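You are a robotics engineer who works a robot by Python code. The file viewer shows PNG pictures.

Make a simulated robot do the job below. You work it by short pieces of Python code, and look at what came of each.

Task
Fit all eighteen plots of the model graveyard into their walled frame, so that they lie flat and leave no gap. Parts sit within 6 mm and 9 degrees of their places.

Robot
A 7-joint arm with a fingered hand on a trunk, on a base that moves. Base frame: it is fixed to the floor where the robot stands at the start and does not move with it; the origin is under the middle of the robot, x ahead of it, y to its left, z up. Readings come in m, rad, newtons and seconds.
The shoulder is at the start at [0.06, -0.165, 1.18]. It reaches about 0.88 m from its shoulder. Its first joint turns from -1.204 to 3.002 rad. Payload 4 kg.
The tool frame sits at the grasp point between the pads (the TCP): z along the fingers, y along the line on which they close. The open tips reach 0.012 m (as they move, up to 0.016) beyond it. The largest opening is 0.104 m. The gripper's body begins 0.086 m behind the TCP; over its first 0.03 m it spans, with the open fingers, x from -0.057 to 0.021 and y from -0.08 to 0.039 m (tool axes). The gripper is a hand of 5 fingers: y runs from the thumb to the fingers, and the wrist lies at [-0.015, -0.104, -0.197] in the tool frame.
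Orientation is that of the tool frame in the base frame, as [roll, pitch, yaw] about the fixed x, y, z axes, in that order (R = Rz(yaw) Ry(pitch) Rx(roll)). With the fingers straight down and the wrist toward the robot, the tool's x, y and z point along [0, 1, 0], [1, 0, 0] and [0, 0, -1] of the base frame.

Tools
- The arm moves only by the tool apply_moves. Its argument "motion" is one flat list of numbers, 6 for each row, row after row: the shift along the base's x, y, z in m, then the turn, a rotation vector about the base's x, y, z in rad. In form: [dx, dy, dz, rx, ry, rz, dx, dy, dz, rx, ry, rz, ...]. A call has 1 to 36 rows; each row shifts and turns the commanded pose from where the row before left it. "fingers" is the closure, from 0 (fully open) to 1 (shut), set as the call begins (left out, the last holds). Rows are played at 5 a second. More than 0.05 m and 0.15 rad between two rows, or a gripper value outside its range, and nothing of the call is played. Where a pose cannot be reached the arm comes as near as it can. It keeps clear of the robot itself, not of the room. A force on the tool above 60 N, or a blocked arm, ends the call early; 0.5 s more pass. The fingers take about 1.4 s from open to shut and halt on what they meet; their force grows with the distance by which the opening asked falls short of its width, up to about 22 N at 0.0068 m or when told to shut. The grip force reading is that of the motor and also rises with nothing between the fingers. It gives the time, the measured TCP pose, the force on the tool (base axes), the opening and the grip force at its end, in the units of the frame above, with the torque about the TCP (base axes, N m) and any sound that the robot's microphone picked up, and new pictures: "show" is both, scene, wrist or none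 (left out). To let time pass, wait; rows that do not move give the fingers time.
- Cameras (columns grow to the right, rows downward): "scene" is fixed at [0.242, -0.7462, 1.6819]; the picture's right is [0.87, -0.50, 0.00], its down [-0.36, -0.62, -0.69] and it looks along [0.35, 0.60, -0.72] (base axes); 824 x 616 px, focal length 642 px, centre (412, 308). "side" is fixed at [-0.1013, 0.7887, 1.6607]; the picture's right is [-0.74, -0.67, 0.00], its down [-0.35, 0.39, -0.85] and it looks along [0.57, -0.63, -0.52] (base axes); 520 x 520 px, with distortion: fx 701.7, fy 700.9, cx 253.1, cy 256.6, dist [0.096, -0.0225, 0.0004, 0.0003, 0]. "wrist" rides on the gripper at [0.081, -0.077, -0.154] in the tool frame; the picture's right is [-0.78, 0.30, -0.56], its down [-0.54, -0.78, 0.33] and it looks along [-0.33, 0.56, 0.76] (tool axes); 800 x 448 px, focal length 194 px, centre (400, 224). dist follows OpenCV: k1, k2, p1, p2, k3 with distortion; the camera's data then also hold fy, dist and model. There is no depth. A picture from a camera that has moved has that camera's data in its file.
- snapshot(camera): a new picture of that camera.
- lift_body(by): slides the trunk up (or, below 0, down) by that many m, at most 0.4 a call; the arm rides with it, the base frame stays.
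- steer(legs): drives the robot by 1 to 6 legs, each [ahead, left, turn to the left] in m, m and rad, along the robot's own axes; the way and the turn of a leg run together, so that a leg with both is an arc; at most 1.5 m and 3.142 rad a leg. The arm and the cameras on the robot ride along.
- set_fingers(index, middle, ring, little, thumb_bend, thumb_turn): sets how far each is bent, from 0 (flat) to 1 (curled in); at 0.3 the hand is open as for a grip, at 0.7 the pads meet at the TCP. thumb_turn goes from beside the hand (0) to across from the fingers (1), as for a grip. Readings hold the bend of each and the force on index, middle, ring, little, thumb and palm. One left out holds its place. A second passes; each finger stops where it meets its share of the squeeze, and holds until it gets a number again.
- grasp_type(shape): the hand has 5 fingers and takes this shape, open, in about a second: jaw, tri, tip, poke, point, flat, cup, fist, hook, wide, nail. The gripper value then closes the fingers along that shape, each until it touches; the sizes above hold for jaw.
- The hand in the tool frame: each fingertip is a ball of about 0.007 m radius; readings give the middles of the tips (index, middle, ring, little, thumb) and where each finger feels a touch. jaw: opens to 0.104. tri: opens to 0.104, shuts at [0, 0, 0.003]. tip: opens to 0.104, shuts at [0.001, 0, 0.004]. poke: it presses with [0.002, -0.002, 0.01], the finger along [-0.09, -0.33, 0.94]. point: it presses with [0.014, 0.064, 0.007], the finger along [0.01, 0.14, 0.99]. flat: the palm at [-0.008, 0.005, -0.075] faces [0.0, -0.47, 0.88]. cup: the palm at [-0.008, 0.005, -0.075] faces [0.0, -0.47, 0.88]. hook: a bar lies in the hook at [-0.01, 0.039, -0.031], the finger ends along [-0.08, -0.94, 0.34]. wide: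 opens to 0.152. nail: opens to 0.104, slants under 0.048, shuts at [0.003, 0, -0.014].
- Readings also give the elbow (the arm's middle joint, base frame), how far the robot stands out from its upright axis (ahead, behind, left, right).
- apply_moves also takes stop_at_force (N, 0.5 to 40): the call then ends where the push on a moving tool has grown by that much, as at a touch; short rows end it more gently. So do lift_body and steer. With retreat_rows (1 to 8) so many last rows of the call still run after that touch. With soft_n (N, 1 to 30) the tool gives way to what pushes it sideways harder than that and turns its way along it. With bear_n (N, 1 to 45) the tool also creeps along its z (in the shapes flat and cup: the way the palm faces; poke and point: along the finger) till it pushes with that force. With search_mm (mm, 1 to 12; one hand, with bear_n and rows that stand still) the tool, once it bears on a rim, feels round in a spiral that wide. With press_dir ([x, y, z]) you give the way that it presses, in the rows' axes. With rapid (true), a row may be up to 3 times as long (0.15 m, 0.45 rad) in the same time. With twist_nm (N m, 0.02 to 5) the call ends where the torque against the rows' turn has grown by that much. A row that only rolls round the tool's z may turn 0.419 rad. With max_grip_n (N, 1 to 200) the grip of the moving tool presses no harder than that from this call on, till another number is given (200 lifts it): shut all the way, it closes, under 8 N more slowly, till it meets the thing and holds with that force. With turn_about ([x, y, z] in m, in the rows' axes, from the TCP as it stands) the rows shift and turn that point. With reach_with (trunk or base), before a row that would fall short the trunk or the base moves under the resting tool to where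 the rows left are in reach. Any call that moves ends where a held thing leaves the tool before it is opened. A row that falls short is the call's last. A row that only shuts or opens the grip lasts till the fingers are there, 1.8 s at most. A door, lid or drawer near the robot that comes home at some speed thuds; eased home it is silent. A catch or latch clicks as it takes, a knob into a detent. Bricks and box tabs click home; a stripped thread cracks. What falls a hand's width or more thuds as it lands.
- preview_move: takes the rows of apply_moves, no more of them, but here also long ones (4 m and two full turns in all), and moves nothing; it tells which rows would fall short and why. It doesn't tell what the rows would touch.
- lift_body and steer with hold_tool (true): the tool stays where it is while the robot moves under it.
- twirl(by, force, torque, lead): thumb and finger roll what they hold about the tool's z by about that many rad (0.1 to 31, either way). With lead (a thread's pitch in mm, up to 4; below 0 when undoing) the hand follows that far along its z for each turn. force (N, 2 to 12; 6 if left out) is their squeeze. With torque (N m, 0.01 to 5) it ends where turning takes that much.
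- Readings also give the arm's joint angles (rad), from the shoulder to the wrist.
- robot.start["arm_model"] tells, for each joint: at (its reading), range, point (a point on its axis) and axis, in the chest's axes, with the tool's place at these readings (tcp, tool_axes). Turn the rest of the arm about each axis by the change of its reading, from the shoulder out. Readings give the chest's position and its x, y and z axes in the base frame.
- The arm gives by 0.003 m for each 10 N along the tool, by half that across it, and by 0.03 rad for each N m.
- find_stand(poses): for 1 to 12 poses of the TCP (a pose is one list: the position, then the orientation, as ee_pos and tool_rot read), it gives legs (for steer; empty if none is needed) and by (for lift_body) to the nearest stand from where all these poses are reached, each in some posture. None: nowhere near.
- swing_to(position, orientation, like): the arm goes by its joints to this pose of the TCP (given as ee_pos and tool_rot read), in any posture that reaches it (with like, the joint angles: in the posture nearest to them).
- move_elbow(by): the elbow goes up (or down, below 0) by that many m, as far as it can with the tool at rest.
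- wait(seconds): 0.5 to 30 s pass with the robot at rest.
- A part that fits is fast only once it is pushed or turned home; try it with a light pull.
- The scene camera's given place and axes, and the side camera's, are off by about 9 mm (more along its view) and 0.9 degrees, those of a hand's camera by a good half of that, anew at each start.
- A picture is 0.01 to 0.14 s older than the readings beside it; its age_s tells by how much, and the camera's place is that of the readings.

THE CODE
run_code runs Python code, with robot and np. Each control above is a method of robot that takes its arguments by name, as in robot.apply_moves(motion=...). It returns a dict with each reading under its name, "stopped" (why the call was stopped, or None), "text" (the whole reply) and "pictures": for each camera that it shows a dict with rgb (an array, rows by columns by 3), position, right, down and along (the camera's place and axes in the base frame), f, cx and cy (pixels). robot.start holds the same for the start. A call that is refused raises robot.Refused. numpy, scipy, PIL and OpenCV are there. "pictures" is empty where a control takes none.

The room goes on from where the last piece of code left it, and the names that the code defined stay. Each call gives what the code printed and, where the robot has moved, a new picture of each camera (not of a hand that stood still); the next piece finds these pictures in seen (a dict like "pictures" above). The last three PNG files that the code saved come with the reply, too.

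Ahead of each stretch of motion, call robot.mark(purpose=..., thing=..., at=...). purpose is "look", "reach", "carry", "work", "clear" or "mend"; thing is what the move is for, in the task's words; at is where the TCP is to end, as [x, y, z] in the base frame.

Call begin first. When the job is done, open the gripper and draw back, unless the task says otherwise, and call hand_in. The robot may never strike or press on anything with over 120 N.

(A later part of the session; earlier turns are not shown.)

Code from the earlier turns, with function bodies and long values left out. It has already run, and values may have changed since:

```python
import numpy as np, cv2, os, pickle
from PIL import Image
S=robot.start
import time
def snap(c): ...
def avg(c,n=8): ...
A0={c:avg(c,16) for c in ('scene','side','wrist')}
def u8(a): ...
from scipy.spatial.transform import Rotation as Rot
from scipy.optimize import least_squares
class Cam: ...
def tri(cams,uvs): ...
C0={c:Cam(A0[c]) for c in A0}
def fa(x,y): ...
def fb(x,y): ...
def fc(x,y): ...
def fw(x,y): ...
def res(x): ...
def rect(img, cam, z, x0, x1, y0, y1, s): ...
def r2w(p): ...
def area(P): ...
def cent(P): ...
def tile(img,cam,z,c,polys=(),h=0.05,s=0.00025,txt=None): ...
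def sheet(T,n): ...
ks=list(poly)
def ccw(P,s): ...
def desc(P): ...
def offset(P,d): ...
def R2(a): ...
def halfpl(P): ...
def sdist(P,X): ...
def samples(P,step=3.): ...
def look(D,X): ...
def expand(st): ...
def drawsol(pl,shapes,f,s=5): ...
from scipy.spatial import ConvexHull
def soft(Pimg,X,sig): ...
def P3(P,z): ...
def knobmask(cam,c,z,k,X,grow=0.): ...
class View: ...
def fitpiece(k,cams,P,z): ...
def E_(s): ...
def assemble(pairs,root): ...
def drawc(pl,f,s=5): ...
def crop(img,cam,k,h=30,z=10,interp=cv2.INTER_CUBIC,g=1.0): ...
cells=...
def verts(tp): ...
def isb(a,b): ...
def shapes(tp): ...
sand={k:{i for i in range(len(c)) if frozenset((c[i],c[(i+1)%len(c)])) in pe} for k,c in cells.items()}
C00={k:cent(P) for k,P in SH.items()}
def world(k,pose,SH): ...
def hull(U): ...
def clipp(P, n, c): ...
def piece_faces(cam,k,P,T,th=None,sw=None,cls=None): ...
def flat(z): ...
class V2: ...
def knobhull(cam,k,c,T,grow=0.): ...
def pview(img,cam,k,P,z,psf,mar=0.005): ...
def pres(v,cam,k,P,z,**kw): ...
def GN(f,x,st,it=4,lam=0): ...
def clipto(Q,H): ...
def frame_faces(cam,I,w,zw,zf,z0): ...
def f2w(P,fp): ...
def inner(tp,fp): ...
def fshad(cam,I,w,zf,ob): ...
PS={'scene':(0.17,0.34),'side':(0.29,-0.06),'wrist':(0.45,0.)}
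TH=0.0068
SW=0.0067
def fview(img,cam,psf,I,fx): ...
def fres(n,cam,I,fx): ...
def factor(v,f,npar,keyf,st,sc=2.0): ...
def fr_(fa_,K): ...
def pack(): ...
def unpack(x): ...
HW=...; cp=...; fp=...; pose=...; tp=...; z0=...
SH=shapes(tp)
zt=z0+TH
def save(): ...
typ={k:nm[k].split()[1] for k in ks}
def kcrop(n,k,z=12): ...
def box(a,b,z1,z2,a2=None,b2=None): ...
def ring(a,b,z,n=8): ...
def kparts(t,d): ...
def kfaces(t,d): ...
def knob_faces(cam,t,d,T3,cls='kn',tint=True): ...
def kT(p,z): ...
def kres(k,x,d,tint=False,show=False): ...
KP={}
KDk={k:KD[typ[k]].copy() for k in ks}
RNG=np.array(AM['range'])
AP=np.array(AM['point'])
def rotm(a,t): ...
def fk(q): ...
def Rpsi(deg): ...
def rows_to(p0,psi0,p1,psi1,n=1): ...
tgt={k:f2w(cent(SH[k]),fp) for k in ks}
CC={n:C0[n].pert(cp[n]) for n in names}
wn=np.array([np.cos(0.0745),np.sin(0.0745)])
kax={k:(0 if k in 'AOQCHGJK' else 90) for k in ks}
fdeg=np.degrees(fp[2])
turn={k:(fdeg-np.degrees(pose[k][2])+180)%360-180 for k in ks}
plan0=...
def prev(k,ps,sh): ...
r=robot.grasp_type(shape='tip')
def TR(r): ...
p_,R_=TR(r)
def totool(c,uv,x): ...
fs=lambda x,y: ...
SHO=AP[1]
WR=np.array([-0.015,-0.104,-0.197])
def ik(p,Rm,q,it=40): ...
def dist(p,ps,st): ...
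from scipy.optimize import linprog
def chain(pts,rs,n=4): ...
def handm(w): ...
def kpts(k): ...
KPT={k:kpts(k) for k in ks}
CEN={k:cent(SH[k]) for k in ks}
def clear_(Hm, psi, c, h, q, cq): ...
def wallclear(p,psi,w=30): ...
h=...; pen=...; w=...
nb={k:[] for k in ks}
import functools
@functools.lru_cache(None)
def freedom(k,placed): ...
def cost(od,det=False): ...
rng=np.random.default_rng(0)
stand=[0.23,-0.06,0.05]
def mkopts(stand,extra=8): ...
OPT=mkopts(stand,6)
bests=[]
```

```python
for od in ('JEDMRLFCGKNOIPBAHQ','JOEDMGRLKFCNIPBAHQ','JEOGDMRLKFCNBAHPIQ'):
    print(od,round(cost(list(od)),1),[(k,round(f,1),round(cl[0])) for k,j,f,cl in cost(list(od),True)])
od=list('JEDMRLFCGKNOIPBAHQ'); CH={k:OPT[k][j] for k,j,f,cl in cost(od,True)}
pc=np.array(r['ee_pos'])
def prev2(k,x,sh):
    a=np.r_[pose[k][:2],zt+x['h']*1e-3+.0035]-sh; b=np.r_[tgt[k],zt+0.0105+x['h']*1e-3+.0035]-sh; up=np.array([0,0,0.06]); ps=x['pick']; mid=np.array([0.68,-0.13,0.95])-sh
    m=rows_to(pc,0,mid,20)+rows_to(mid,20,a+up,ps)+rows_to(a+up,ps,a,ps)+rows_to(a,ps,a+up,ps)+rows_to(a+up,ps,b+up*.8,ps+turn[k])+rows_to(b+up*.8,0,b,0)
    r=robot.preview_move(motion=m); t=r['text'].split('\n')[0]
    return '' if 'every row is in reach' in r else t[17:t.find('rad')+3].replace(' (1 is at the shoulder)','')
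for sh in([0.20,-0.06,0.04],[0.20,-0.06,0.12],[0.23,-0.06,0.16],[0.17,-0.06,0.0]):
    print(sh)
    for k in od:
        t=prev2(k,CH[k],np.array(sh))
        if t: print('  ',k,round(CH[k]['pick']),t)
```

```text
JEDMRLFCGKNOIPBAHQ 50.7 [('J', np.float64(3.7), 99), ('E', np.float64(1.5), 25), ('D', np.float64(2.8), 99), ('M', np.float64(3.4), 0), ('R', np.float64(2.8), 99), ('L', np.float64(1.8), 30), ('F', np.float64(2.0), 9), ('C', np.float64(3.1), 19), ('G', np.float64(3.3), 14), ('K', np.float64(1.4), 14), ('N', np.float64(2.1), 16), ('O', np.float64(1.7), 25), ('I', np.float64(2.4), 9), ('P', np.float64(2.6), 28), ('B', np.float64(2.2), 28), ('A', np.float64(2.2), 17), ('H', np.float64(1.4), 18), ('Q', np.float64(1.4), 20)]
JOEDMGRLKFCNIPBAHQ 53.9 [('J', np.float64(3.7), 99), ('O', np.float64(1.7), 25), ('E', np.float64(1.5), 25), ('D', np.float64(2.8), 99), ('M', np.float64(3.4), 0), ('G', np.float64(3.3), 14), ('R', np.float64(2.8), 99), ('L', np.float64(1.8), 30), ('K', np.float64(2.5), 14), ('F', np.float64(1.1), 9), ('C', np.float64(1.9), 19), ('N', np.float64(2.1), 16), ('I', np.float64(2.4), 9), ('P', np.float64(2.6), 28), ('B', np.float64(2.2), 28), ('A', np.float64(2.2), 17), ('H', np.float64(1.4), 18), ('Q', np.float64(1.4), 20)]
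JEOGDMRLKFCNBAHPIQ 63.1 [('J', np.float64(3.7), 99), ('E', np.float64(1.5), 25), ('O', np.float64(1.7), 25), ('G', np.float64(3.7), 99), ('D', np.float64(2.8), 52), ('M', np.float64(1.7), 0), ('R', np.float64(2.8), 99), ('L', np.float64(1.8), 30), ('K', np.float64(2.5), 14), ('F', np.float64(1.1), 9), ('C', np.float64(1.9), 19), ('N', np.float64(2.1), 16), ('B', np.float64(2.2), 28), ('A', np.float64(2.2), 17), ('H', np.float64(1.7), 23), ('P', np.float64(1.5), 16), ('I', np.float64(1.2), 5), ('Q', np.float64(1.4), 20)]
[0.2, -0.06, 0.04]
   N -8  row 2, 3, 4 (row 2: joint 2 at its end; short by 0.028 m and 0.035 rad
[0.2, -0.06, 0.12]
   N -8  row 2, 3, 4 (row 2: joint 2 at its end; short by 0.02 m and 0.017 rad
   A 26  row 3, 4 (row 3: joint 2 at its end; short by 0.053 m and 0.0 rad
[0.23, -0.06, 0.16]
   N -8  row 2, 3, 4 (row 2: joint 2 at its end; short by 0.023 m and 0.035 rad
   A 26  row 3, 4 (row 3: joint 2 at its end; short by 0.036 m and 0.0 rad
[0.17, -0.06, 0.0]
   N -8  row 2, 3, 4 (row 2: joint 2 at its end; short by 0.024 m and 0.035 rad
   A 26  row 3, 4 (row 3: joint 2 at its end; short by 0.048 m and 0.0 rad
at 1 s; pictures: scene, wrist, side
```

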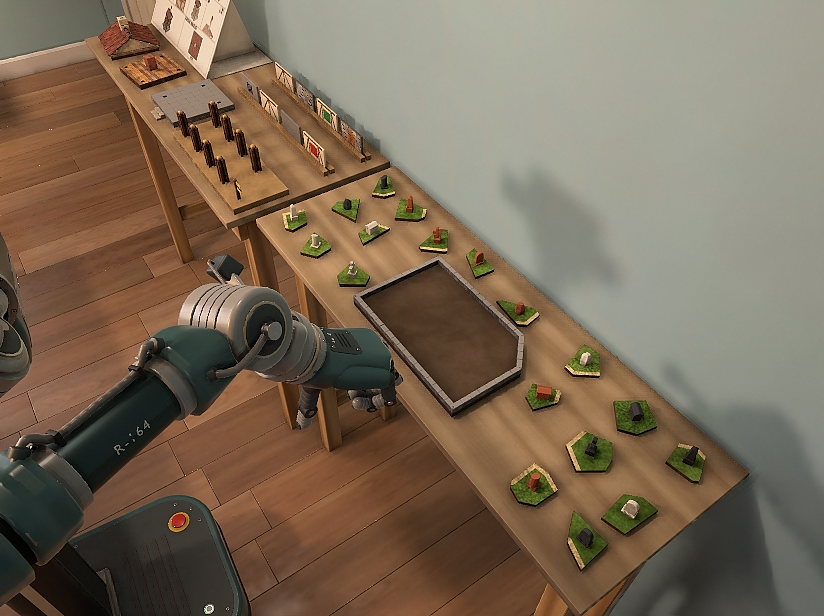

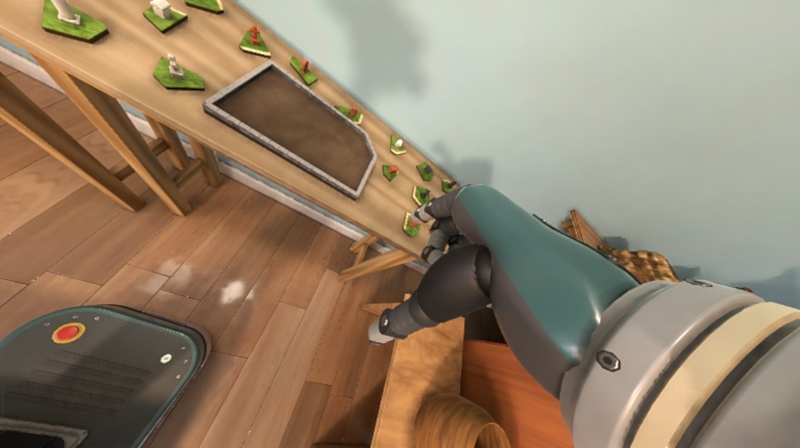

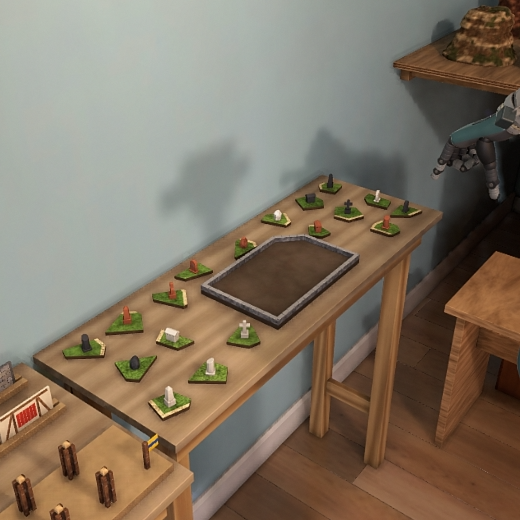

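```python
def prev3(k,x,st):
    Rz=Rot.from_euler('z',-st[3]).as_matrix(); tf=lambda p:Rz@(p-np.array(st[:3])); dg=np.degrees(st[3])
    a=tf(np.r_[pose[k][:2],zt+x['h']*1e-3+.0035]); b=tf(np.r_[tgt[k],zt+0.0105+x['h']*1e-3+.0035]); up=np.array([0,0,0.06]); ps=x['pick']-dg; mid=tf(np.array([0.68,-0.13,0.95]))
    m=rows_to(pc,0,mid,20)+rows_to(mid,20,a+up,ps)+rows_to(a+up,ps,a,ps)+rows_to(a,ps,a+up,ps)+rows_to(a+up,ps,b+up*.8,ps+turn[k])+rows_to(b+up*.8,0,b,0)
    r=robot.preview_move(motion=m); t=r['text'].split('\n')[0]
    return '' if 'every row is in reach' in r else t[17:t.find('rad')+3].replace(' (1 is at the shoulder)','')
for st in([0.20,-0.01,0.05,0.0],[0.18,-0.04,0.06,0.2],[0.17,-0.04,0.06,0.3],[0.18,-0.05,0.1,0.3]):
    print(st)
    for k in od:
        t=prev3(k,CH[k],st)
        if t: print('  ',k,round(CH[k]['pick']),t)
```

```text
[0.2, -0.01, 0.05, 0.0]
[0.18, -0.04, 0.06, 0.2]
[0.17, -0.04, 0.06, 0.3]
[0.18, -0.05, 0.1, 0.3]
at 1 s; pictures: scene, wrist, side
```

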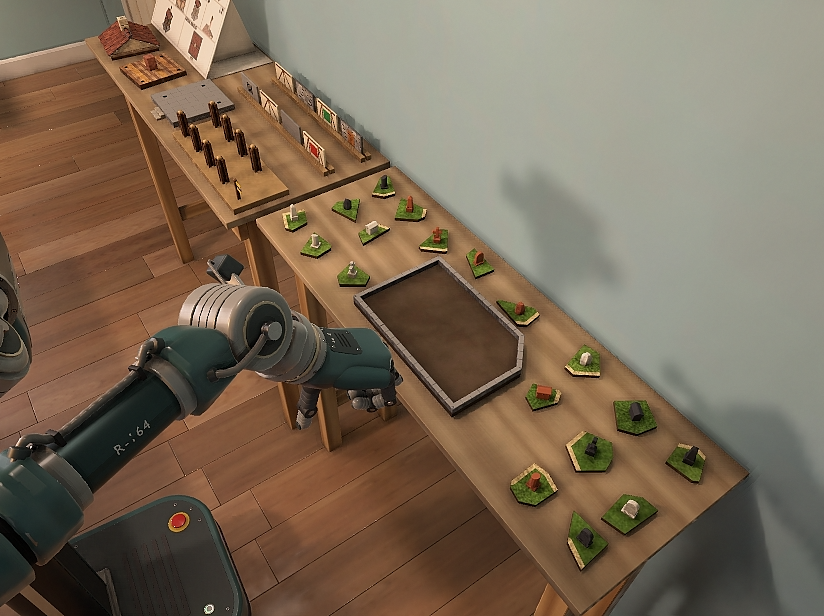

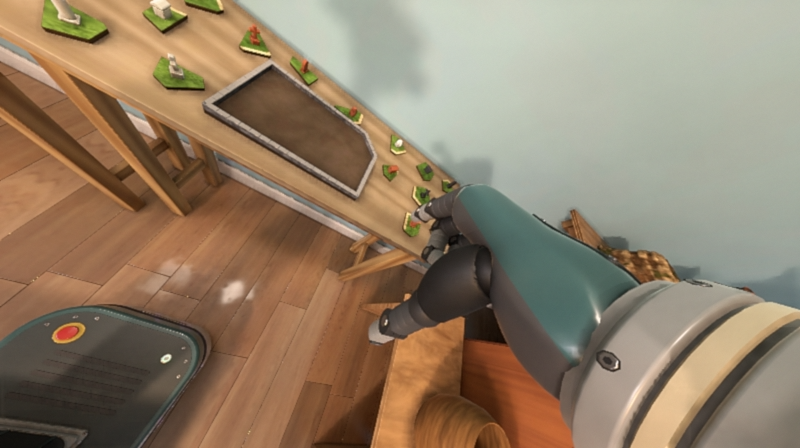

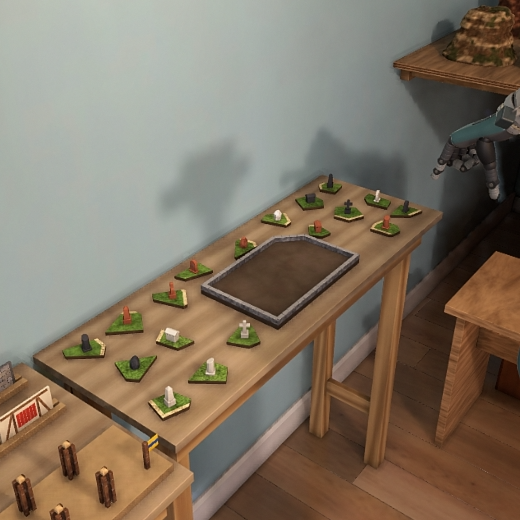

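```python
WV=[]   # wrist views for calibration
def wshot(tag,rd,n=3):
    L=[snap('wrist') for i in range(n)]; p=dict(L[0]); a=np.array([q['rgb'] for q in L],np.float32)
    p['rgb']=a.mean(0); p['tag']=tag; p['rd']={k:v for k,v in rd.items() if k not in('pictures','text')}; WV.append(p); return p
p=dict(A0['wrist']); p['tag']='start'; p['rd']={k:v for k,v in S.items() if k not in('pictures','text')}; WV.append(p)
robot.mark(purpose='reach',thing='plot with the white tomb',at=[0.644,-0.28,1.076])
r=robot.steer(legs=[[0.175,-0.058,0.2]]); print(r['text']); wshot('stand',r)
r=robot.lift_body(by=0.05); print(r['text']); wshot('stand2',r);
```

```text
time: 3.0
ee_pos: [0.6456, -0.2855, 1.076]
tool_rot: [-3.14, -0.004, 1.763]
contact_force: [0.8, 0.6, -0.2]
moment: [-0.01, 0.04, -0.03]
width: 0.104
grip_force: 0.0
shape: tip
bend: [0.3, 0.93, 0.95, 0.96, 0.3, 0.97]
finger forces: [0.1, 0.1, 0.0, 0.0, 0.0, 0.0]
fingertips: [[0.0013, 0.0574, 0.0021], [-0.0092, -0.0034, -0.0467], [-0.0252, -0.0066, -0.0549], [-0.0368, -0.0073, -0.0616], [-0.0002, -0.0599, 0.0018]]
joint angles: [0.51, 1.972, -0.368, 2.281, 1.567, -0.932, 0.663]
elbow: [0.2888, -0.5093, 1.2987]
trunk travel left (down, up): [-0.675, 0.235]
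robot x, y, heading: [0.186, -0.0421, 0.195]
stands out: [0.474, 0.24, 0.24, 0.564]
chest position: [0.1839, -0.0465, 1.1793]
chest axes: [[0.9812, 0.1932, -0.0013], [-0.1932, 0.9812, 0.0038], [0.002, -0.0035, 1.0]]
time: 4.2
ee_pos: [0.6453, -0.2854, 1.1262]
tool_rot: [-3.14, -0.004, 1.763]
contact_force: [0.3, -0.6, -0.2]
moment: [0.02, 0.0, 0.0]
width: 0.104
grip_force: 0.1
shape: tip
bend: [0.3, 0.93, 0.95, 0.96, 0.3, 0.97]
finger forces: [0.0, 0.0, 0.1, 0.0, 0.0, 0.0]
fingertips: [[0.0013, 0.0574, 0.0021], [-0.0092, -0.0034, -0.0467], [-0.0252, -0.0066, -0.0549], [-0.0368, -0.0073, -0.0616], [-0.0002, -0.0599, 0.0018]]
joint angles: [0.508, 1.974, -0.367, 2.279, 1.571, -0.93, 0.661]
elbow: [0.2893, -0.511, 1.3514]
trunk travel left (down, up): [-0.725, 0.185]
robot x, y, heading: [0.1864, -0.0421, 0.195]
stands out: [0.474, 0.24, 0.24, 0.563]
chest position: [0.1849, -0.0454, 1.2284]
chest axes: [[0.9812, 0.193, -0.0009], [-0.193, 0.9812, 0.0037], [0.0016, -0.0035, 1.0]]
at 4 s; pictures: scene, wrist, side
```

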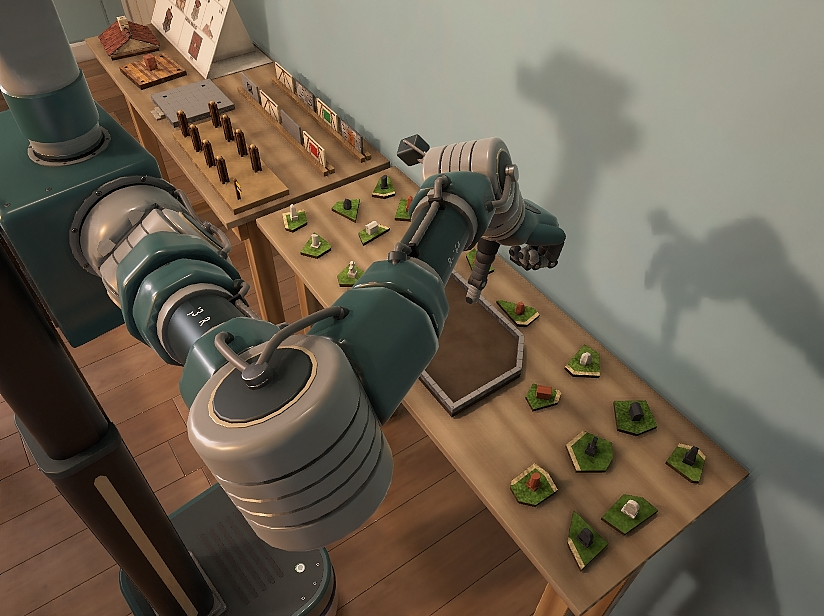

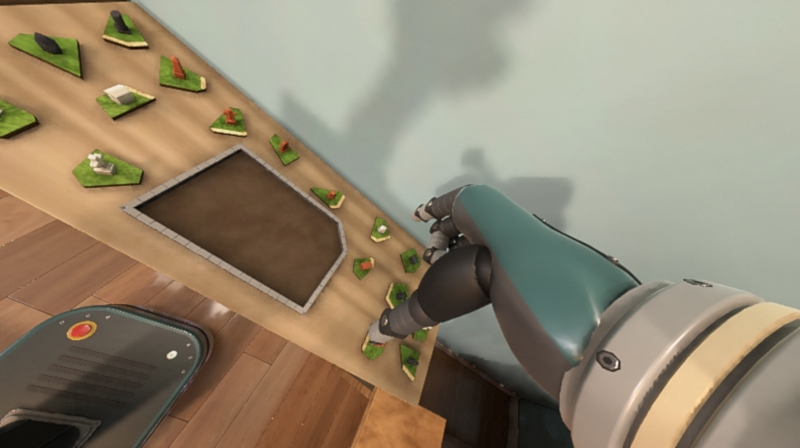

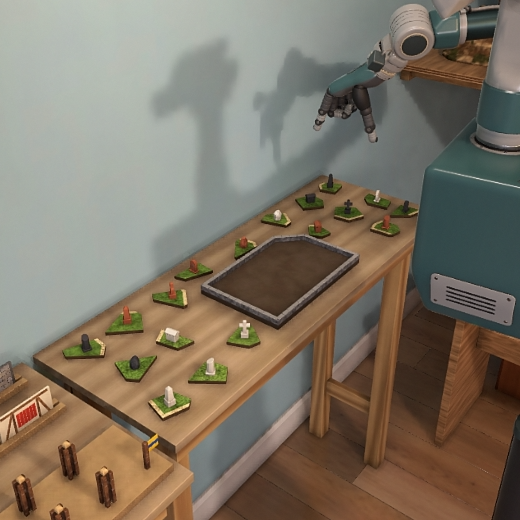

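```python
# move each plot's reference point to its centroid
for k in ks:
    pose[k]=np.r_[pose[k][:2]+R2(pose[k][2])@(CEN[k]-C00[k])*1e-3,pose[k][2]]; C00[k]=CEN[k].copy()
where={k:'table' for k in ks}
lib5=r'''
WW=0.0088; DF=0.0114
def Rz3(a): return Rot.from_euler('z',a).as_matrix()
def ztop(k): return z0+TH if where[k]=='table' else z0+HW-DF+TH
def opose(k): return Rz3(pose[k][2]),np.r_[pose[k][:2],ztop(k)]
def lshape(k,S_=None): return ((S_ or SH)[k]-C00[k])*1e-3
def kverts(k):
    out=[]
    for Pp in kparts(typ[k],KDk[k]+(np.array([0,0,0,3]) if typ[k]=='column' else 0)):
        Q=Pp.copy(); Q[:,:2]=Q[:,:2]@R2(np.radians(kax[k])).T; out.append(Q*1e-3)
    return out
KVT={k:kverts(k) for k in ks}
def depth(cam,P): return (P-cam.pos)@cam.R[2]
def nearclip(cam,P,zn=0.04):
    d=depth(cam,P)-zn; out=[]
    for i in range(len(P)):
        j=(i+1)%len(P)
        if d[i]>=0: out.append(P[i])
        if d[i]*d[j]<0: out.append(P[i]+(P[j]-P[i])*d[i]/(d[i]-d[j]))
    return np.array(out)
def scene_faces(cam,OB,held=None,low=False):
    """OB: k->(R,t). returns faces (owner,class,uv), edges (owner,a3,b3), knob hulls, shadow polygons"""
    I=inner(tp,fp); O=offset(I,WW); zw=z0+HW; zf=zw-DF
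    L={n:[] for n in('ts','tt','f0','fs','ft','f1','hs')}; edges=[]; kn=[]; shad=[]
    def add(lay,o,c,P,cull=False):
        P=nearclip(cam,P)
        if len(P)<3: return
        q=cam.proj(P)
        if cull and area(q)>-0.05: return
        L[lay].append((o,c,q))
    add('f0','fr','floor',P3(offset(I,0.002),zf)); a=nearclip(cam,P3(O,z0))
    for i in range(5):
        j=(i+1)%5
        add('f0','fr','wi%d'%i,np.array([np.r_[I[j],zw],np.r_[I[j],zf],np.r_[I[i],zf],np.r_[I[i],zw]]),True)
        add('f1','fr','base',np.array([np.r_[O[i],zw],np.r_[O[i],z0],np.r_[O[j],z0],np.r_[O[j],zw]]),True)
        add('f1','fr','wo%d'%i,np.array([np.r_[O[i],zw],np.r_[O[i],zf],np.r_[O[j],zf],np.r_[O[j],zw]]),True)
        edges+=[('fr',np.r_[(I[i]*.7+O[i]*.3),zw],np.r_[(I[j]*.7+O[j]*.3),zw])]
    for i in range(5):
        j=(i+1)%5; u=(I[j]-I[i]); u*=0.001/np.linalg.norm(u)
        add('f1','fr','wall',P3(np.array([I[i]-u,O[i],O[j],I[j]+u]),zw))
    if len(a)>2: shad.append(cam.proj(a))
    for k,(Rm,t) in OB.items():
        P=lshape(k); T=lambda Q,h:P3(Q,h)@Rm.T+t
        if depth(cam,T(P,0)).min()<0.045: continue
        uv=cam.proj(t)
        if not(-80<uv[0]<cam.cx*2+80 and -80<uv[1]<cam.cy*2+80): continue
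        ls,lt=('hs','hs') if k==held and not low else (('ts','tt') if where[k]=='table' else ('fs','ft'))
        t3,b3=T(P,0),T(P,-TH); tt,bb=cam.proj(t3),cam.proj(b3)
        L[ls].append((k,'side',hull(np.vstack([tt,bb]))))
        if sand[k]:
            L[lt].append((k,'sand',tt)); N,c=halfpl(P); Gp=P
            for i in sand[k]: Gp=clipp(Gp,N[i],c[i]-SW)
            L[lt].append((k,'g'+k,cam.proj(T(Gp,0))))
        else: L[lt].append((k,'g'+k,tt))
        edges+=[(k,t3[i],t3[(i+1)%len(P)]) for i in range(len(P))]
        for Q in KVT[k]:
            W=Q@Rm.T+t
            if depth(cam,W).min()>0.02: kn.append(hull(cam.proj(W)))
        if k!=held or low: shad.append(bb)
    F=[f for n in('ts','tt','f0','fs','ft','f1','hs') for f in L[n]]
    return F,edges,kn,shad
def handmask(cam,p,Rm,w,shape,grow=2.5,wrist=True):
    m=np.zeros(shape,np.uint8); Hm=handm(w)[:-7]; Pw=Hm[:,:3]*1e-3@Rm.T+p; uv=cam.proj(Pw); rr=(Hm[:,3]+grow)*1e-3*cam.fx/depth(cam,Pw)
    for i,(u,r_) in enumerate(zip(uv,rr)):
        cv2.circle(m,tuple(int(v) for v in u.round()),int(r_+1),1,-1)
        if i%4!=3: cv2.line(m,tuple(int(v) for v in u.round()),tuple(int(v) for v in uv[i+1].round()),1,int(2*min(r_,rr[i+1])+1))
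    if wrist: cv2.fillPoly(m,[np.array([(446,196),(470,179),(497,182),(645,275),(800,285),(800,448),(553,448),(553,395),(488,312),(455,262),(440,225)],np.int32)],1)
    return m>0
CPRI={'side':(np.array([48,30,14.]),0.5),'floor':(np.array([75,54,36.]),0.3),'sand':(np.array([215,185,130.]),0.3),'wall':(np.array([145,138,132.]),0.3),'base':(np.array([35,26,20.]),0.3)}
class Tile(V2):
    def prep(s,F,shad):
        lo,hi=s.lo-2,s.hi+2; keep=[]
        cs_=np.array([lo,[hi[0],lo[1]],hi,[lo[0],hi[1]]],float)
        for f in F:
            q=f[2]
            if (q.min(0)>hi).any() or (q.max(0)<lo).any(): continue
            sl,o=s.cov(q)
            if sl is not None and o.sum()>0.5: keep.append(f)
        s.F=keep; s.cls=['bg']+list(dict.fromkeys(f[1] for f in keep)); s.ix={c:i for i,c in enumerate(s.cls)}
        s.base=[s.cov(f[2]) for f in keep]
        s.ao=shad[s.lo[1]:s.hi[1],s.lo[0]:s.hi[0]]
    def lay(s,o=None,d=None):
        L=np.zeros((len(s.cls),len(s.ys),len(s.xs)),np.float32); L[0]=1
        for f,b in zip(s.F,s.base):
            sl,c=s.cov(f[2]+d) if f[0]==o else b
            if sl is None: continue
            L[(slice(None),)+sl]*=1-c; L[s.ix[f[1]]][sl]+=c
        out=[s.blur(l) for l in L]
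        for c,l in zip(s.cls,list(out)):
            if c in('bg','floor'): out+=[l*s.u[...,0],l*s.u[...,1],l*s.ao]
            elif c[0]=='g': out+=[l*s.u[...,0],l*s.u[...,1]]
        return np.stack(out,-1)[s.m].astype(float)
    def measure(s,gain=1.):
        A=s.lay(); Y=s.img[s.m].astype(float); n=A.shape[1]; reg=np.full(n,0.05); pr=np.zeros((n,3))
        for i,c in enumerate(s.cls):
            if c in CPRI: pr[i]=CPRI[c][0]*gain; reg[i]=CPRI[c][1]
            elif c[0]=='g': pr[i]=np.array([80,108,38.])*gain; reg[i]=0.2
            elif c[0]=='w': pr[i]=np.array([75,70,70.])*gain; reg[i]=0.1
            else: pr[i]=np.array([165,125,85.])*gain; reg[i]=0.05
        w=np.ones(len(A))
        for it in range(2):
            Aw=A*w[:,None]; M=np.linalg.inv(Aw.T@Aw+np.diag(reg)); co=M@(Aw.T@(Y*w[:,None])+reg[:,None]*pr); e=A@co-Y
            if it==0: w=1/np.sqrt(1+(e**2).sum(1)/35.**2)
        s.fit=A@co; e*=w[:,None]; own=list(dict.fromkeys(f[0] for f in s.F)); J=[]
        for o in own:
            for d in(np.array([.3,0]),np.array([0,.3])):
                D=((s.lay(o,d)-s.lay(o,-d))@co)*w[:,None]/0.6; c_=M@(Aw.T@D); J.append(np.r_[(D-Aw@c_).ravel(),(-np.sqrt(reg)[:,None]*c_).ravel()])
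        if not J: return None
        J=np.array(J).T; rr=np.r_[e.ravel(),(np.sqrt(reg)[:,None]*(co-pr)).ravel()]; sg=max(e.std(),4.)*3
        H=J.T@J/sg**2; g=J.T@rr/sg**2; ev,U=np.linalg.eigh(H); kp=ev>0.7
        if not kp.any(): return None
        ev=ev[kp]; U=U[:,kp]; mu=-(U.T@g)/ev; w2=np.sqrt(1/(1/ev+0.12**2))
        return dict(own=own,U=U*w2,mu=mu*w2,rms=e.std(),c=(s.lo+s.hi-1)/2)
def tiles(img,cam,OB,mask,psf,held=None,low=False,only=None,half=11,roi=None,ss=2,vis=None,mres=0.0032):
    F,edges,kn,shad=scene_faces(cam,OB,held,low); h,w=img.shape[:2]
    m=mask.astype(np.uint8).copy(); km=np.zeros((h,w),np.uint8); sm=np.zeros((h,w),np.uint8)
    for q in kn: cv2.fillConvexPoly(km,np.clip(q*16,-1e6,1e6).round().astype(np.int32),1,shift=4)
    m|=cv2.dilate(km,np.ones((5,5),np.uint8)); m[:2]=1;m[-2:]=1;m[:,:2]=1;m[:,-2:]=1
    for q in shad: cv2.fillConvexPoly(sm,np.clip(q*16,-1e6,1e6).round().astype(np.int32),1,shift=4)
    ao=cv2.GaussianBlur(sm.astype(np.float32),(0,0),4.)
    cen=[]
    for o,a,b in edges:
        if only is not None and o not in only: continue
        n=max(1,int(np.linalg.norm(b-a)/0.006))
        for t in (np.arange(n)+.5)/n:
            P=a+(b-a)*t; dp=depth(cam,P)
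            if dp<0.05 or dp/cam.fx>mres: continue
            if roi is not None and np.linalg.norm(P[:2]-roi[0])>roi[1]: continue
            u=cam.proj(P)
            if not(4<u[0]<w-5 and 4<u[1]<h-5) or m[int(round(u[1])),int(round(u[0]))]: continue
            if all(np.abs(u-c).max()>half*1.35 for c in cen): cen.append(u)
    out=[]
    for u in cen:
        T=Tile(img,np.array([u-half,u+half,[u[0]-half,u[1]+half],[u[0]+half,u[1]-half]]),psf,ss=ss,pad=2); T.m&=m[T.lo[1]:T.hi[1],T.lo[0]:T.hi[0]]==0
        if T.m.sum()<80: continue
        T.prep(F,ao); f=T.measure()
        if f is None: continue
        if vis is not None: vis[T.lo[1]:T.hi[1],T.lo[0]:T.hi[0]][T.m]=T.fit
        # anchor point of each owner, in its own frame, with its nearest edge
        f['loc']=[]; f['K0']=[]; f['u']=u
        d=cam.ray(u)
        for o in f['own']:
            Rm,t=(Rz3(fp[2]),np.r_[fp[:2],z0+HW]) if o=='fr' else OB[o]
            nn=Rm[:,2]; P=cam.pos+d*((t-cam.pos)@nn)/(d@nn); f['loc'].append(Rm.T@(P-t))
        out.append(f)
    return out
def tres(TL,cam,OB):
    r=[]
    for f in TL:
        P=np.array([OB[o][0]@l+OB[o][1] for o,l in zip(f['own'],f['loc'])])
        r.append((cam.proj(P)-f['u']).ravel()@f['U']-f['mu'])
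    return np.concatenate(r) if r else np.zeros(0)
def frpose(): return Rz3(fp[2]),np.r_[fp[:2],z0+HW]
'''
exec(lib5); open('lib5.py','w').write(lib5)
# hand-eye: correction in the tool frame
def toolpose(rd): return np.array(rd['ee_pos']),Rot.from_euler('xyz',rd['tool_rot']).as_matrix()
for v in WV:
    p_,R_=toolpose(v['rd']); c=Cam(v); print(v['tag'],R_.T@(c.pos-p_),(c.R@R_).round(4).ravel())
```

```text
start [ 0.08132575 -0.07932984 -0.15461151] [-0.7767  0.2953 -0.5564 -0.534  -0.7771  0.3331 -0.334   0.5559  0.7612]
stand [ 0.08156765 -0.07801656 -0.15505092] [-0.7766  0.2958 -0.5562 -0.5342 -0.7773  0.3325 -0.334   0.5553  0.7617]
stand2 [ 0.08170201 -0.07819297 -0.15455009] [-0.7758  0.2959 -0.5573 -0.5349 -0.7769  0.3321 -0.3347  0.5557  0.761 ]
at 4 s; pictures: none, as the robot has not moved
```

```python
def hecam(c,he):   # he: shift and turn in the camera's own axes
    return c.pert(np.r_[c.R.T@he[:3],c.R.T@he[3:6]])
c0=C0['wrist']; he=np.r_[c0.R@cp['wrist'][:3],c0.R@cp['wrist'][3:]]
def allOB():
    return {k:opose(k) for k in ks if where[k]!='hand'}
def fitcam(v,cam,iters=3,psf=None,vis=None,sp=(0.003,0.01)):
    OB=allOB(); p_,R_=toolpose(v['rd']); m=handmask(Cam(v),p_,R_,v['rd']['width']*1e3,(448,800)); cam0=cam; x=np.zeros(6)
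    for it in range(iters):
        TL=tiles(v['rgb'],cam,OB,m,psf or PS['wrist'],vis=vis if it==iters-1 else None); O2=dict(OB,fr=frpose())
        o=least_squares(lambda x:np.r_[tres(TL,cam0.pert(x*1e-3),O2),x[:3]*1e-3/sp[0],x[3:]*1e-3/sp[1]],x,loss='soft_l1',f_scale=1.5); x=o.x; cam=cam0.pert(x*1e-3)
    return cam,x,TL,o
for v in WV:
    t0=time.time(); vis=v['rgb']*0.4
    cam,x,TL,o=fitcam(v,hecam(Cam(v),he),4,vis=vis); v['cam']=cam
    print(v['tag'],x.round(2),len(TL),np.sqrt(np.mean(o.fun**2)).round(2),np.mean([f['rms'] for f in TL]).round(2),np.sqrt(np.diag(np.linalg.inv(o.jac.T@o.jac))).round(2),round(time.time()-t0,1))
v=WV[1]
for psf in((0.3,0),(0.45,0),(0.6,0),(0.45,0.4),(0.6,0.5),(0.75,0.5)):
    cam,x,TL,o=fitcam(v,v['cam'],1,psf=psf); print(psf,np.mean([f['rms'] for f in TL]).round(2),np.sqrt(np.mean(o.fun**2)).round(2))
Image.fromarray(u8(np.vstack([WV[2]['rgb'][:400,:500],vis[:400,:500]]))).resize((1000,1600),Image.LANCZOS).save('a.png')
```

```text
start [ 1.62 -1.77 -1.23  3.48  1.53  1.4 ] 52 0.96 6.42 [0.25 0.33 0.24 0.47 0.54 0.42] 5.6
stand [ 3.2  -0.82 -1.69  3.04  3.88  3.26] 88 1.1 6.06 [0.22 0.15 0.1  0.29 0.57 0.15] 8.2
stand2 [ 3.77 -1.08 -0.81  3.4   4.56  2.67] 87 1.02 5.67 [0.27 0.17 0.12 0.32 0.62 0.15] 7.6
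(0.3, 0) 6.25 0.91
(0.45, 0) 6.04 1.09
(0.6, 0) 5.99 1.26
(0.45, 0.4) 6.25 0.95
(0.6, 0.5) 6.05 1.12
(0.75, 0.5) 5.99 1.28
at 4 s; pictures: a.png
```

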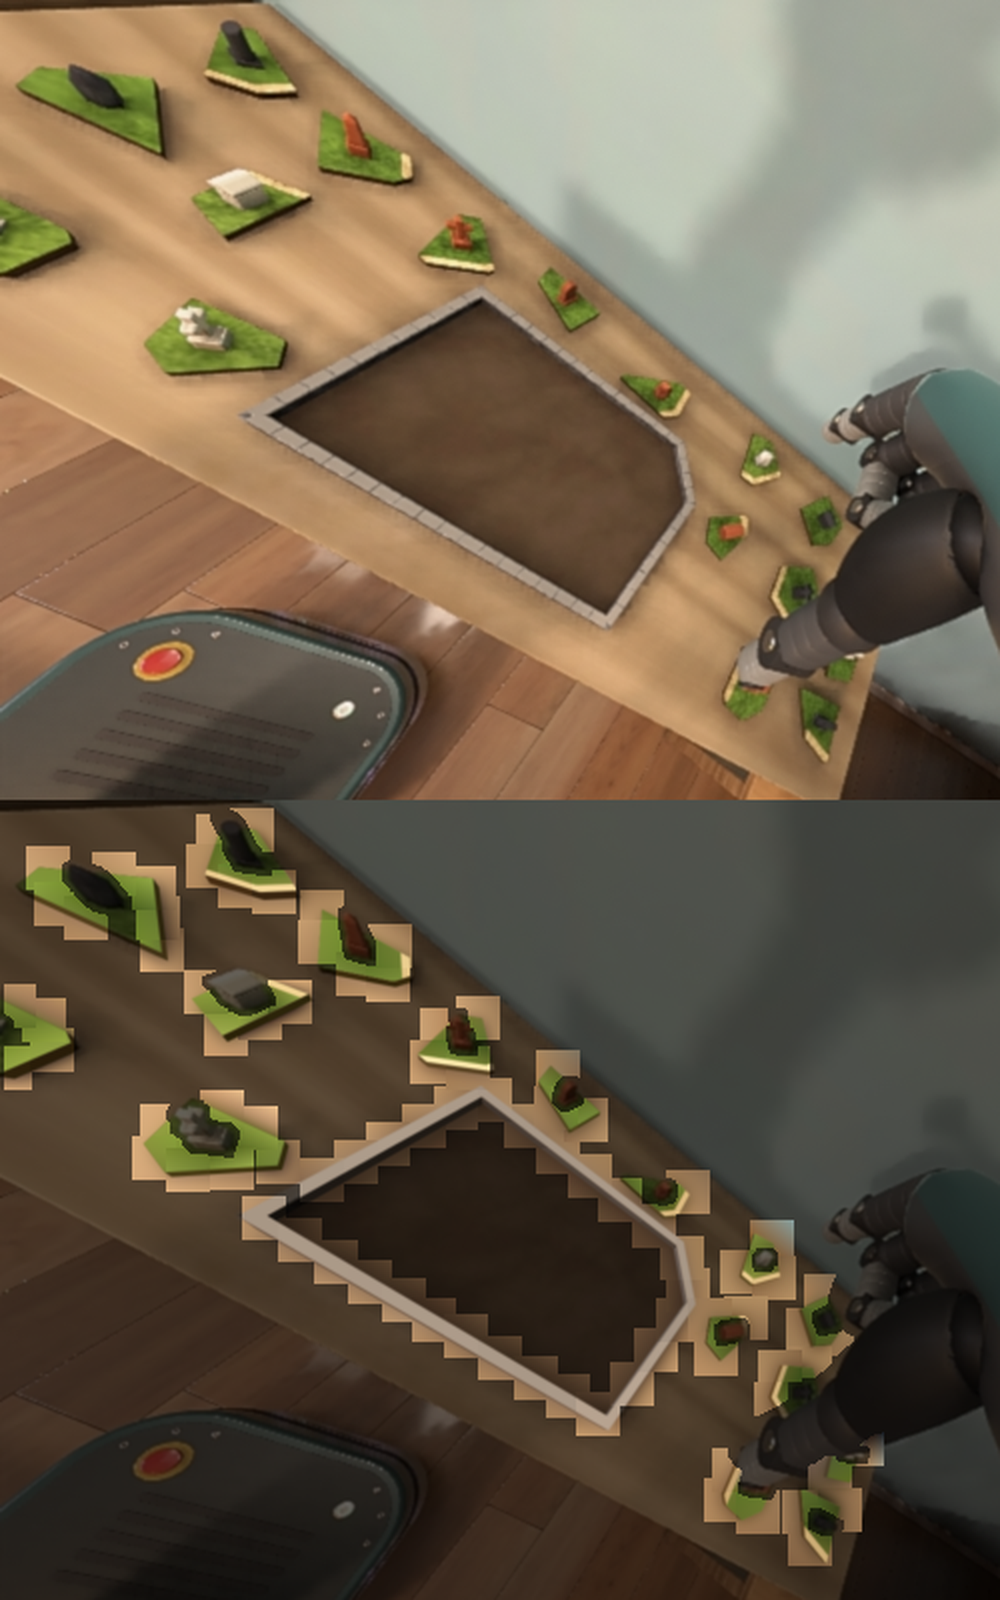

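```python
lib6=r'''
LOG=[]
def psi_of(Rm): return np.degrees(np.arctan2(Rm[1,1],Rm[0,1]))
def bez(a,b,c,n=25): t=np.linspace(0,1,n)[:,None]; return (1-t)**2*a+2*t*(1-t)*b+t*t*c
def sstep(t): t=np.clip(t,0,1); return t*t*(3-2*t)
def path_rows(p0,R0,p1,R1,zup=None,zdn=None,arc=0.018,via=None,turn_deg=None,trange=(0.,1.),vmax=0.045,slow=0.009):
    """straight up to zup, over in an arc, straight down from zdn. The turn is made on the way over."""
    zup=p0[2] if zup is None else max(zup,p0[2]); zdn=p1[2] if zdn is None else max(zdn,p1[2])
    a=np.r_[p0[:2],zup]; b=np.r_[p1[:2],zdn]; t=np.linspace(0,1,120)[:,None]; D=np.linalg.norm(b-a); top=max(zup,zdn)
    e=min(arc*1.6,D*0.6); c1=np.r_[p0[:2],top+e]; c2=np.r_[p1[:2],top+e]
    if p0[2]>top+e or (zup==p0[2] and zup>zdn+e): c1=a+(b-a)*0.3; c2=np.r_[p1[:2],zdn+max(e,(zup-zdn)*0.5)]
    mid=(1-t)**3*a+3*t*(1-t)**2*c1+3*t*t*(1-t)*c2+t**3*b
    if via is not None: mid=mid+np.sin(np.pi*sstep(t))*np.asarray(via)
    P=np.vstack([np.linspace(p0,a,12)[:-1],mid,np.linspace(b,p1,12)[1:]])
    tt=np.clip((t[:,0]-trange[0])/(trange[1]-trange[0]),0,1); f=np.r_[np.zeros(11),0.65*tt+0.35*sstep(tt),np.ones(11)]
    dps=psi_of(R1)-psi_of(R0)
    if turn_deg is not None: dps+=360*round((turn_deg-dps)/360)
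    else: dps=(dps+180)%360-180
    rest=Rot.from_matrix(R1@(Rz3(np.radians(dps))@R0).T).as_rotvec()
    ds=np.linalg.norm(np.diff(P,axis=0),axis=1); s=np.r_[0,np.cumsum(ds)]; sm=(s[1:]+s[:-1])/2
    for vr in(0.135,0.146):
        lim=np.minimum(vmax,np.minimum(slow+0.7*sm,slow*.8+0.55*(s[-1]-sm))); m=np.maximum(ds/lim,np.diff(f)*(np.hypot(np.radians(dps),np.linalg.norm(rest)))/vr)
        M=np.r_[0,np.cumsum(m+1e-9)]; n=int(np.ceil(M[-1]))
        if n<=36: break
    q=np.linspace(0,M[-1],n+1); Ps=np.stack([np.interp(q,M,P[:,i]) for i in range(3)],1); fs_=np.interp(q,M,f)
    Rs=[Rot.from_rotvec(rest*x).as_matrix()@Rz3(np.radians(dps)*x)@R0 for x in fs_]
    rows=np.array([np.r_[Ps[i+1]-Ps[i],Rot.from_matrix(Rs[i+1]@Rs[i].T).as_rotvec()] for i in range(n)])
    return rows,Ps,Rs
def wallmin(Ps,Rs,w):
    Hm=handm(w); return min((0.861-((Hm[:,:3]*1e-3@Rm.T+p)[:,:2]@wn)-Hm[:,3]*1e-3).min() for p,Rm in zip(Ps,Rs))*1e3
def short(t): return t.replace(' (1 is at the shoulder)','')[:420]
def check(rows):
    rows=np.asarray(rows).reshape(-1,6)
    if len(rows)>36: rows=np.vstack([rows[:-2*(len(rows)-36)],rows[-2*(len(rows)-36):].reshape(-1,2,6).sum(1)])
    r=robot.preview_move(motion=[float(x) for x in rows.ravel()]); return '' if 'every row is in reach' in r else short(r['text'])
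def go(rows,quiet=False,**kw):
    global cmd_p,cmd_R,RD
    rows=np.asarray(rows,float).reshape(-1,6)
    for i in range(0,len(rows),36):
        part=rows[i:i+36]; r=robot.apply_moves(motion=[float(x) for x in part.ravel()],**kw)
        RD=r; p,Rm=toolpose(r)
        if r['stopped']:
            cmd_p,cmd_R=p,Rm; print('STOPPED:',r['stopped']); break
        for x in part: cmd_p=cmd_p+x[:3]; cmd_R=Rot.from_rotvec(x[3:]).as_matrix()@cmd_R
    LOG.append((cmd_p.copy(),cmd_R.copy(),{k:v for k,v in r.items() if k!='pictures'}))
    if not quiet: print(f"t{r['time']} p{np.round(p,4)} psi{psi_of(Rm):.1f} err{((p-cmd_p)*1e3).round(1)} {(Rot.from_matrix(Rm@cmd_R.T).as_rotvec()*1e3).round(0)} F{r['contact_force']} w{r['width']*1e3:.1f} g{r['grip_force']} ff{r['finger forces'][0]},{r['finger forces'][1]},{r['finger forces'][2]},{r['finger forces'][4]} elb{np.round(r['elbow'],2)} q{np.round(r['joint angles'],2)}", {k:v for k,v in r.items() if k not in S and k!='pictures'} or '')
    return r
def clos(w): return float(1-w/104.)
'''
exec(lib6); open('lib6.py','w').write(lib6)
PS['wrist']=(0.48,0.)
RD=r; cmd_p,cmd_R=toolpose(r)
k='J'; x=CH[k]; ps=np.degrees(pose[k][2])+x['pf']
p1=np.r_[pose[k][:2],zt+0.050]
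rows,Ps,Rs=path_rows(cmd_p,cmd_R,p1,Rpsi(ps),zdn=0.93); print(len(rows),ps,Ps.round(3),wallmin(Ps,Rs,104)); t=check(rows); print(t)
if not t:
    robot.mark(purpose='reach',thing='plot with the white tomb',at=[float(v) for v in p1])
    r=go(rows,fingers=clos(34)); print(r['fingertips']); v=wshot('J hover',r)
    Image.fromarray(u8(v['rgb'][150:400,280:560])).resize((1400,1250),Image.LANCZOS).save('a.png')
    B1={c:avg(c,3) for c in('scene','side')}
    Image.fromarray(u8(B1['side']['rgb'][220:380,100:290])).resize((1520,1280),Image.LANCZOS).save('b.png')
```

```text
15 13.686889844490157 [[ 0.645 -0.285  1.126]
 [ 0.646 -0.274  1.121]
 [ 0.648 -0.251  1.112]
 [ 0.651 -0.211  1.099]
 [ 0.654 -0.169  1.087]
 [ 0.657 -0.128  1.075]
 [ 0.661 -0.086  1.063]
 [ 0.664 -0.044  1.051]
 [ 0.667 -0.002  1.038]
 [ 0.67   0.039  1.024]
 [ 0.673  0.079  1.007]
 [ 0.676  0.117  0.986]
 [ 0.679  0.146  0.957]
 [ 0.679  0.154  0.931]
 [ 0.679  0.155  0.916]
 [ 0.679  0.155  0.906]] 107.16839649199616

t9.4 p[0.6808 0.1562 0.9081] psi13.5 err[1.6 1.7 1.6] [-0.  6. -4.] F[0.5, -0.2, 0.3] w37.5 g0.0 ff0.0,0.1,0.0,0.0 elb[ 0.58 -0.2   1.08] q[ 1.1   0.26 -1.41  1.76  0.5  -1.55  1.36] {"joints allow a turn about the tool's z of": [1.92, -3.84]}
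[[0.0007, 0.0238, 0.0028], [-0.0092, -0.0034, -0.0467], [-0.0251, -0.0068, -0.056], [-0.0354, -0.0073, -0.061], [-0.0007, -0.0251, 0.0027]]
at 9 s; pictures: scene, wrist, side, a.png, b.png
```

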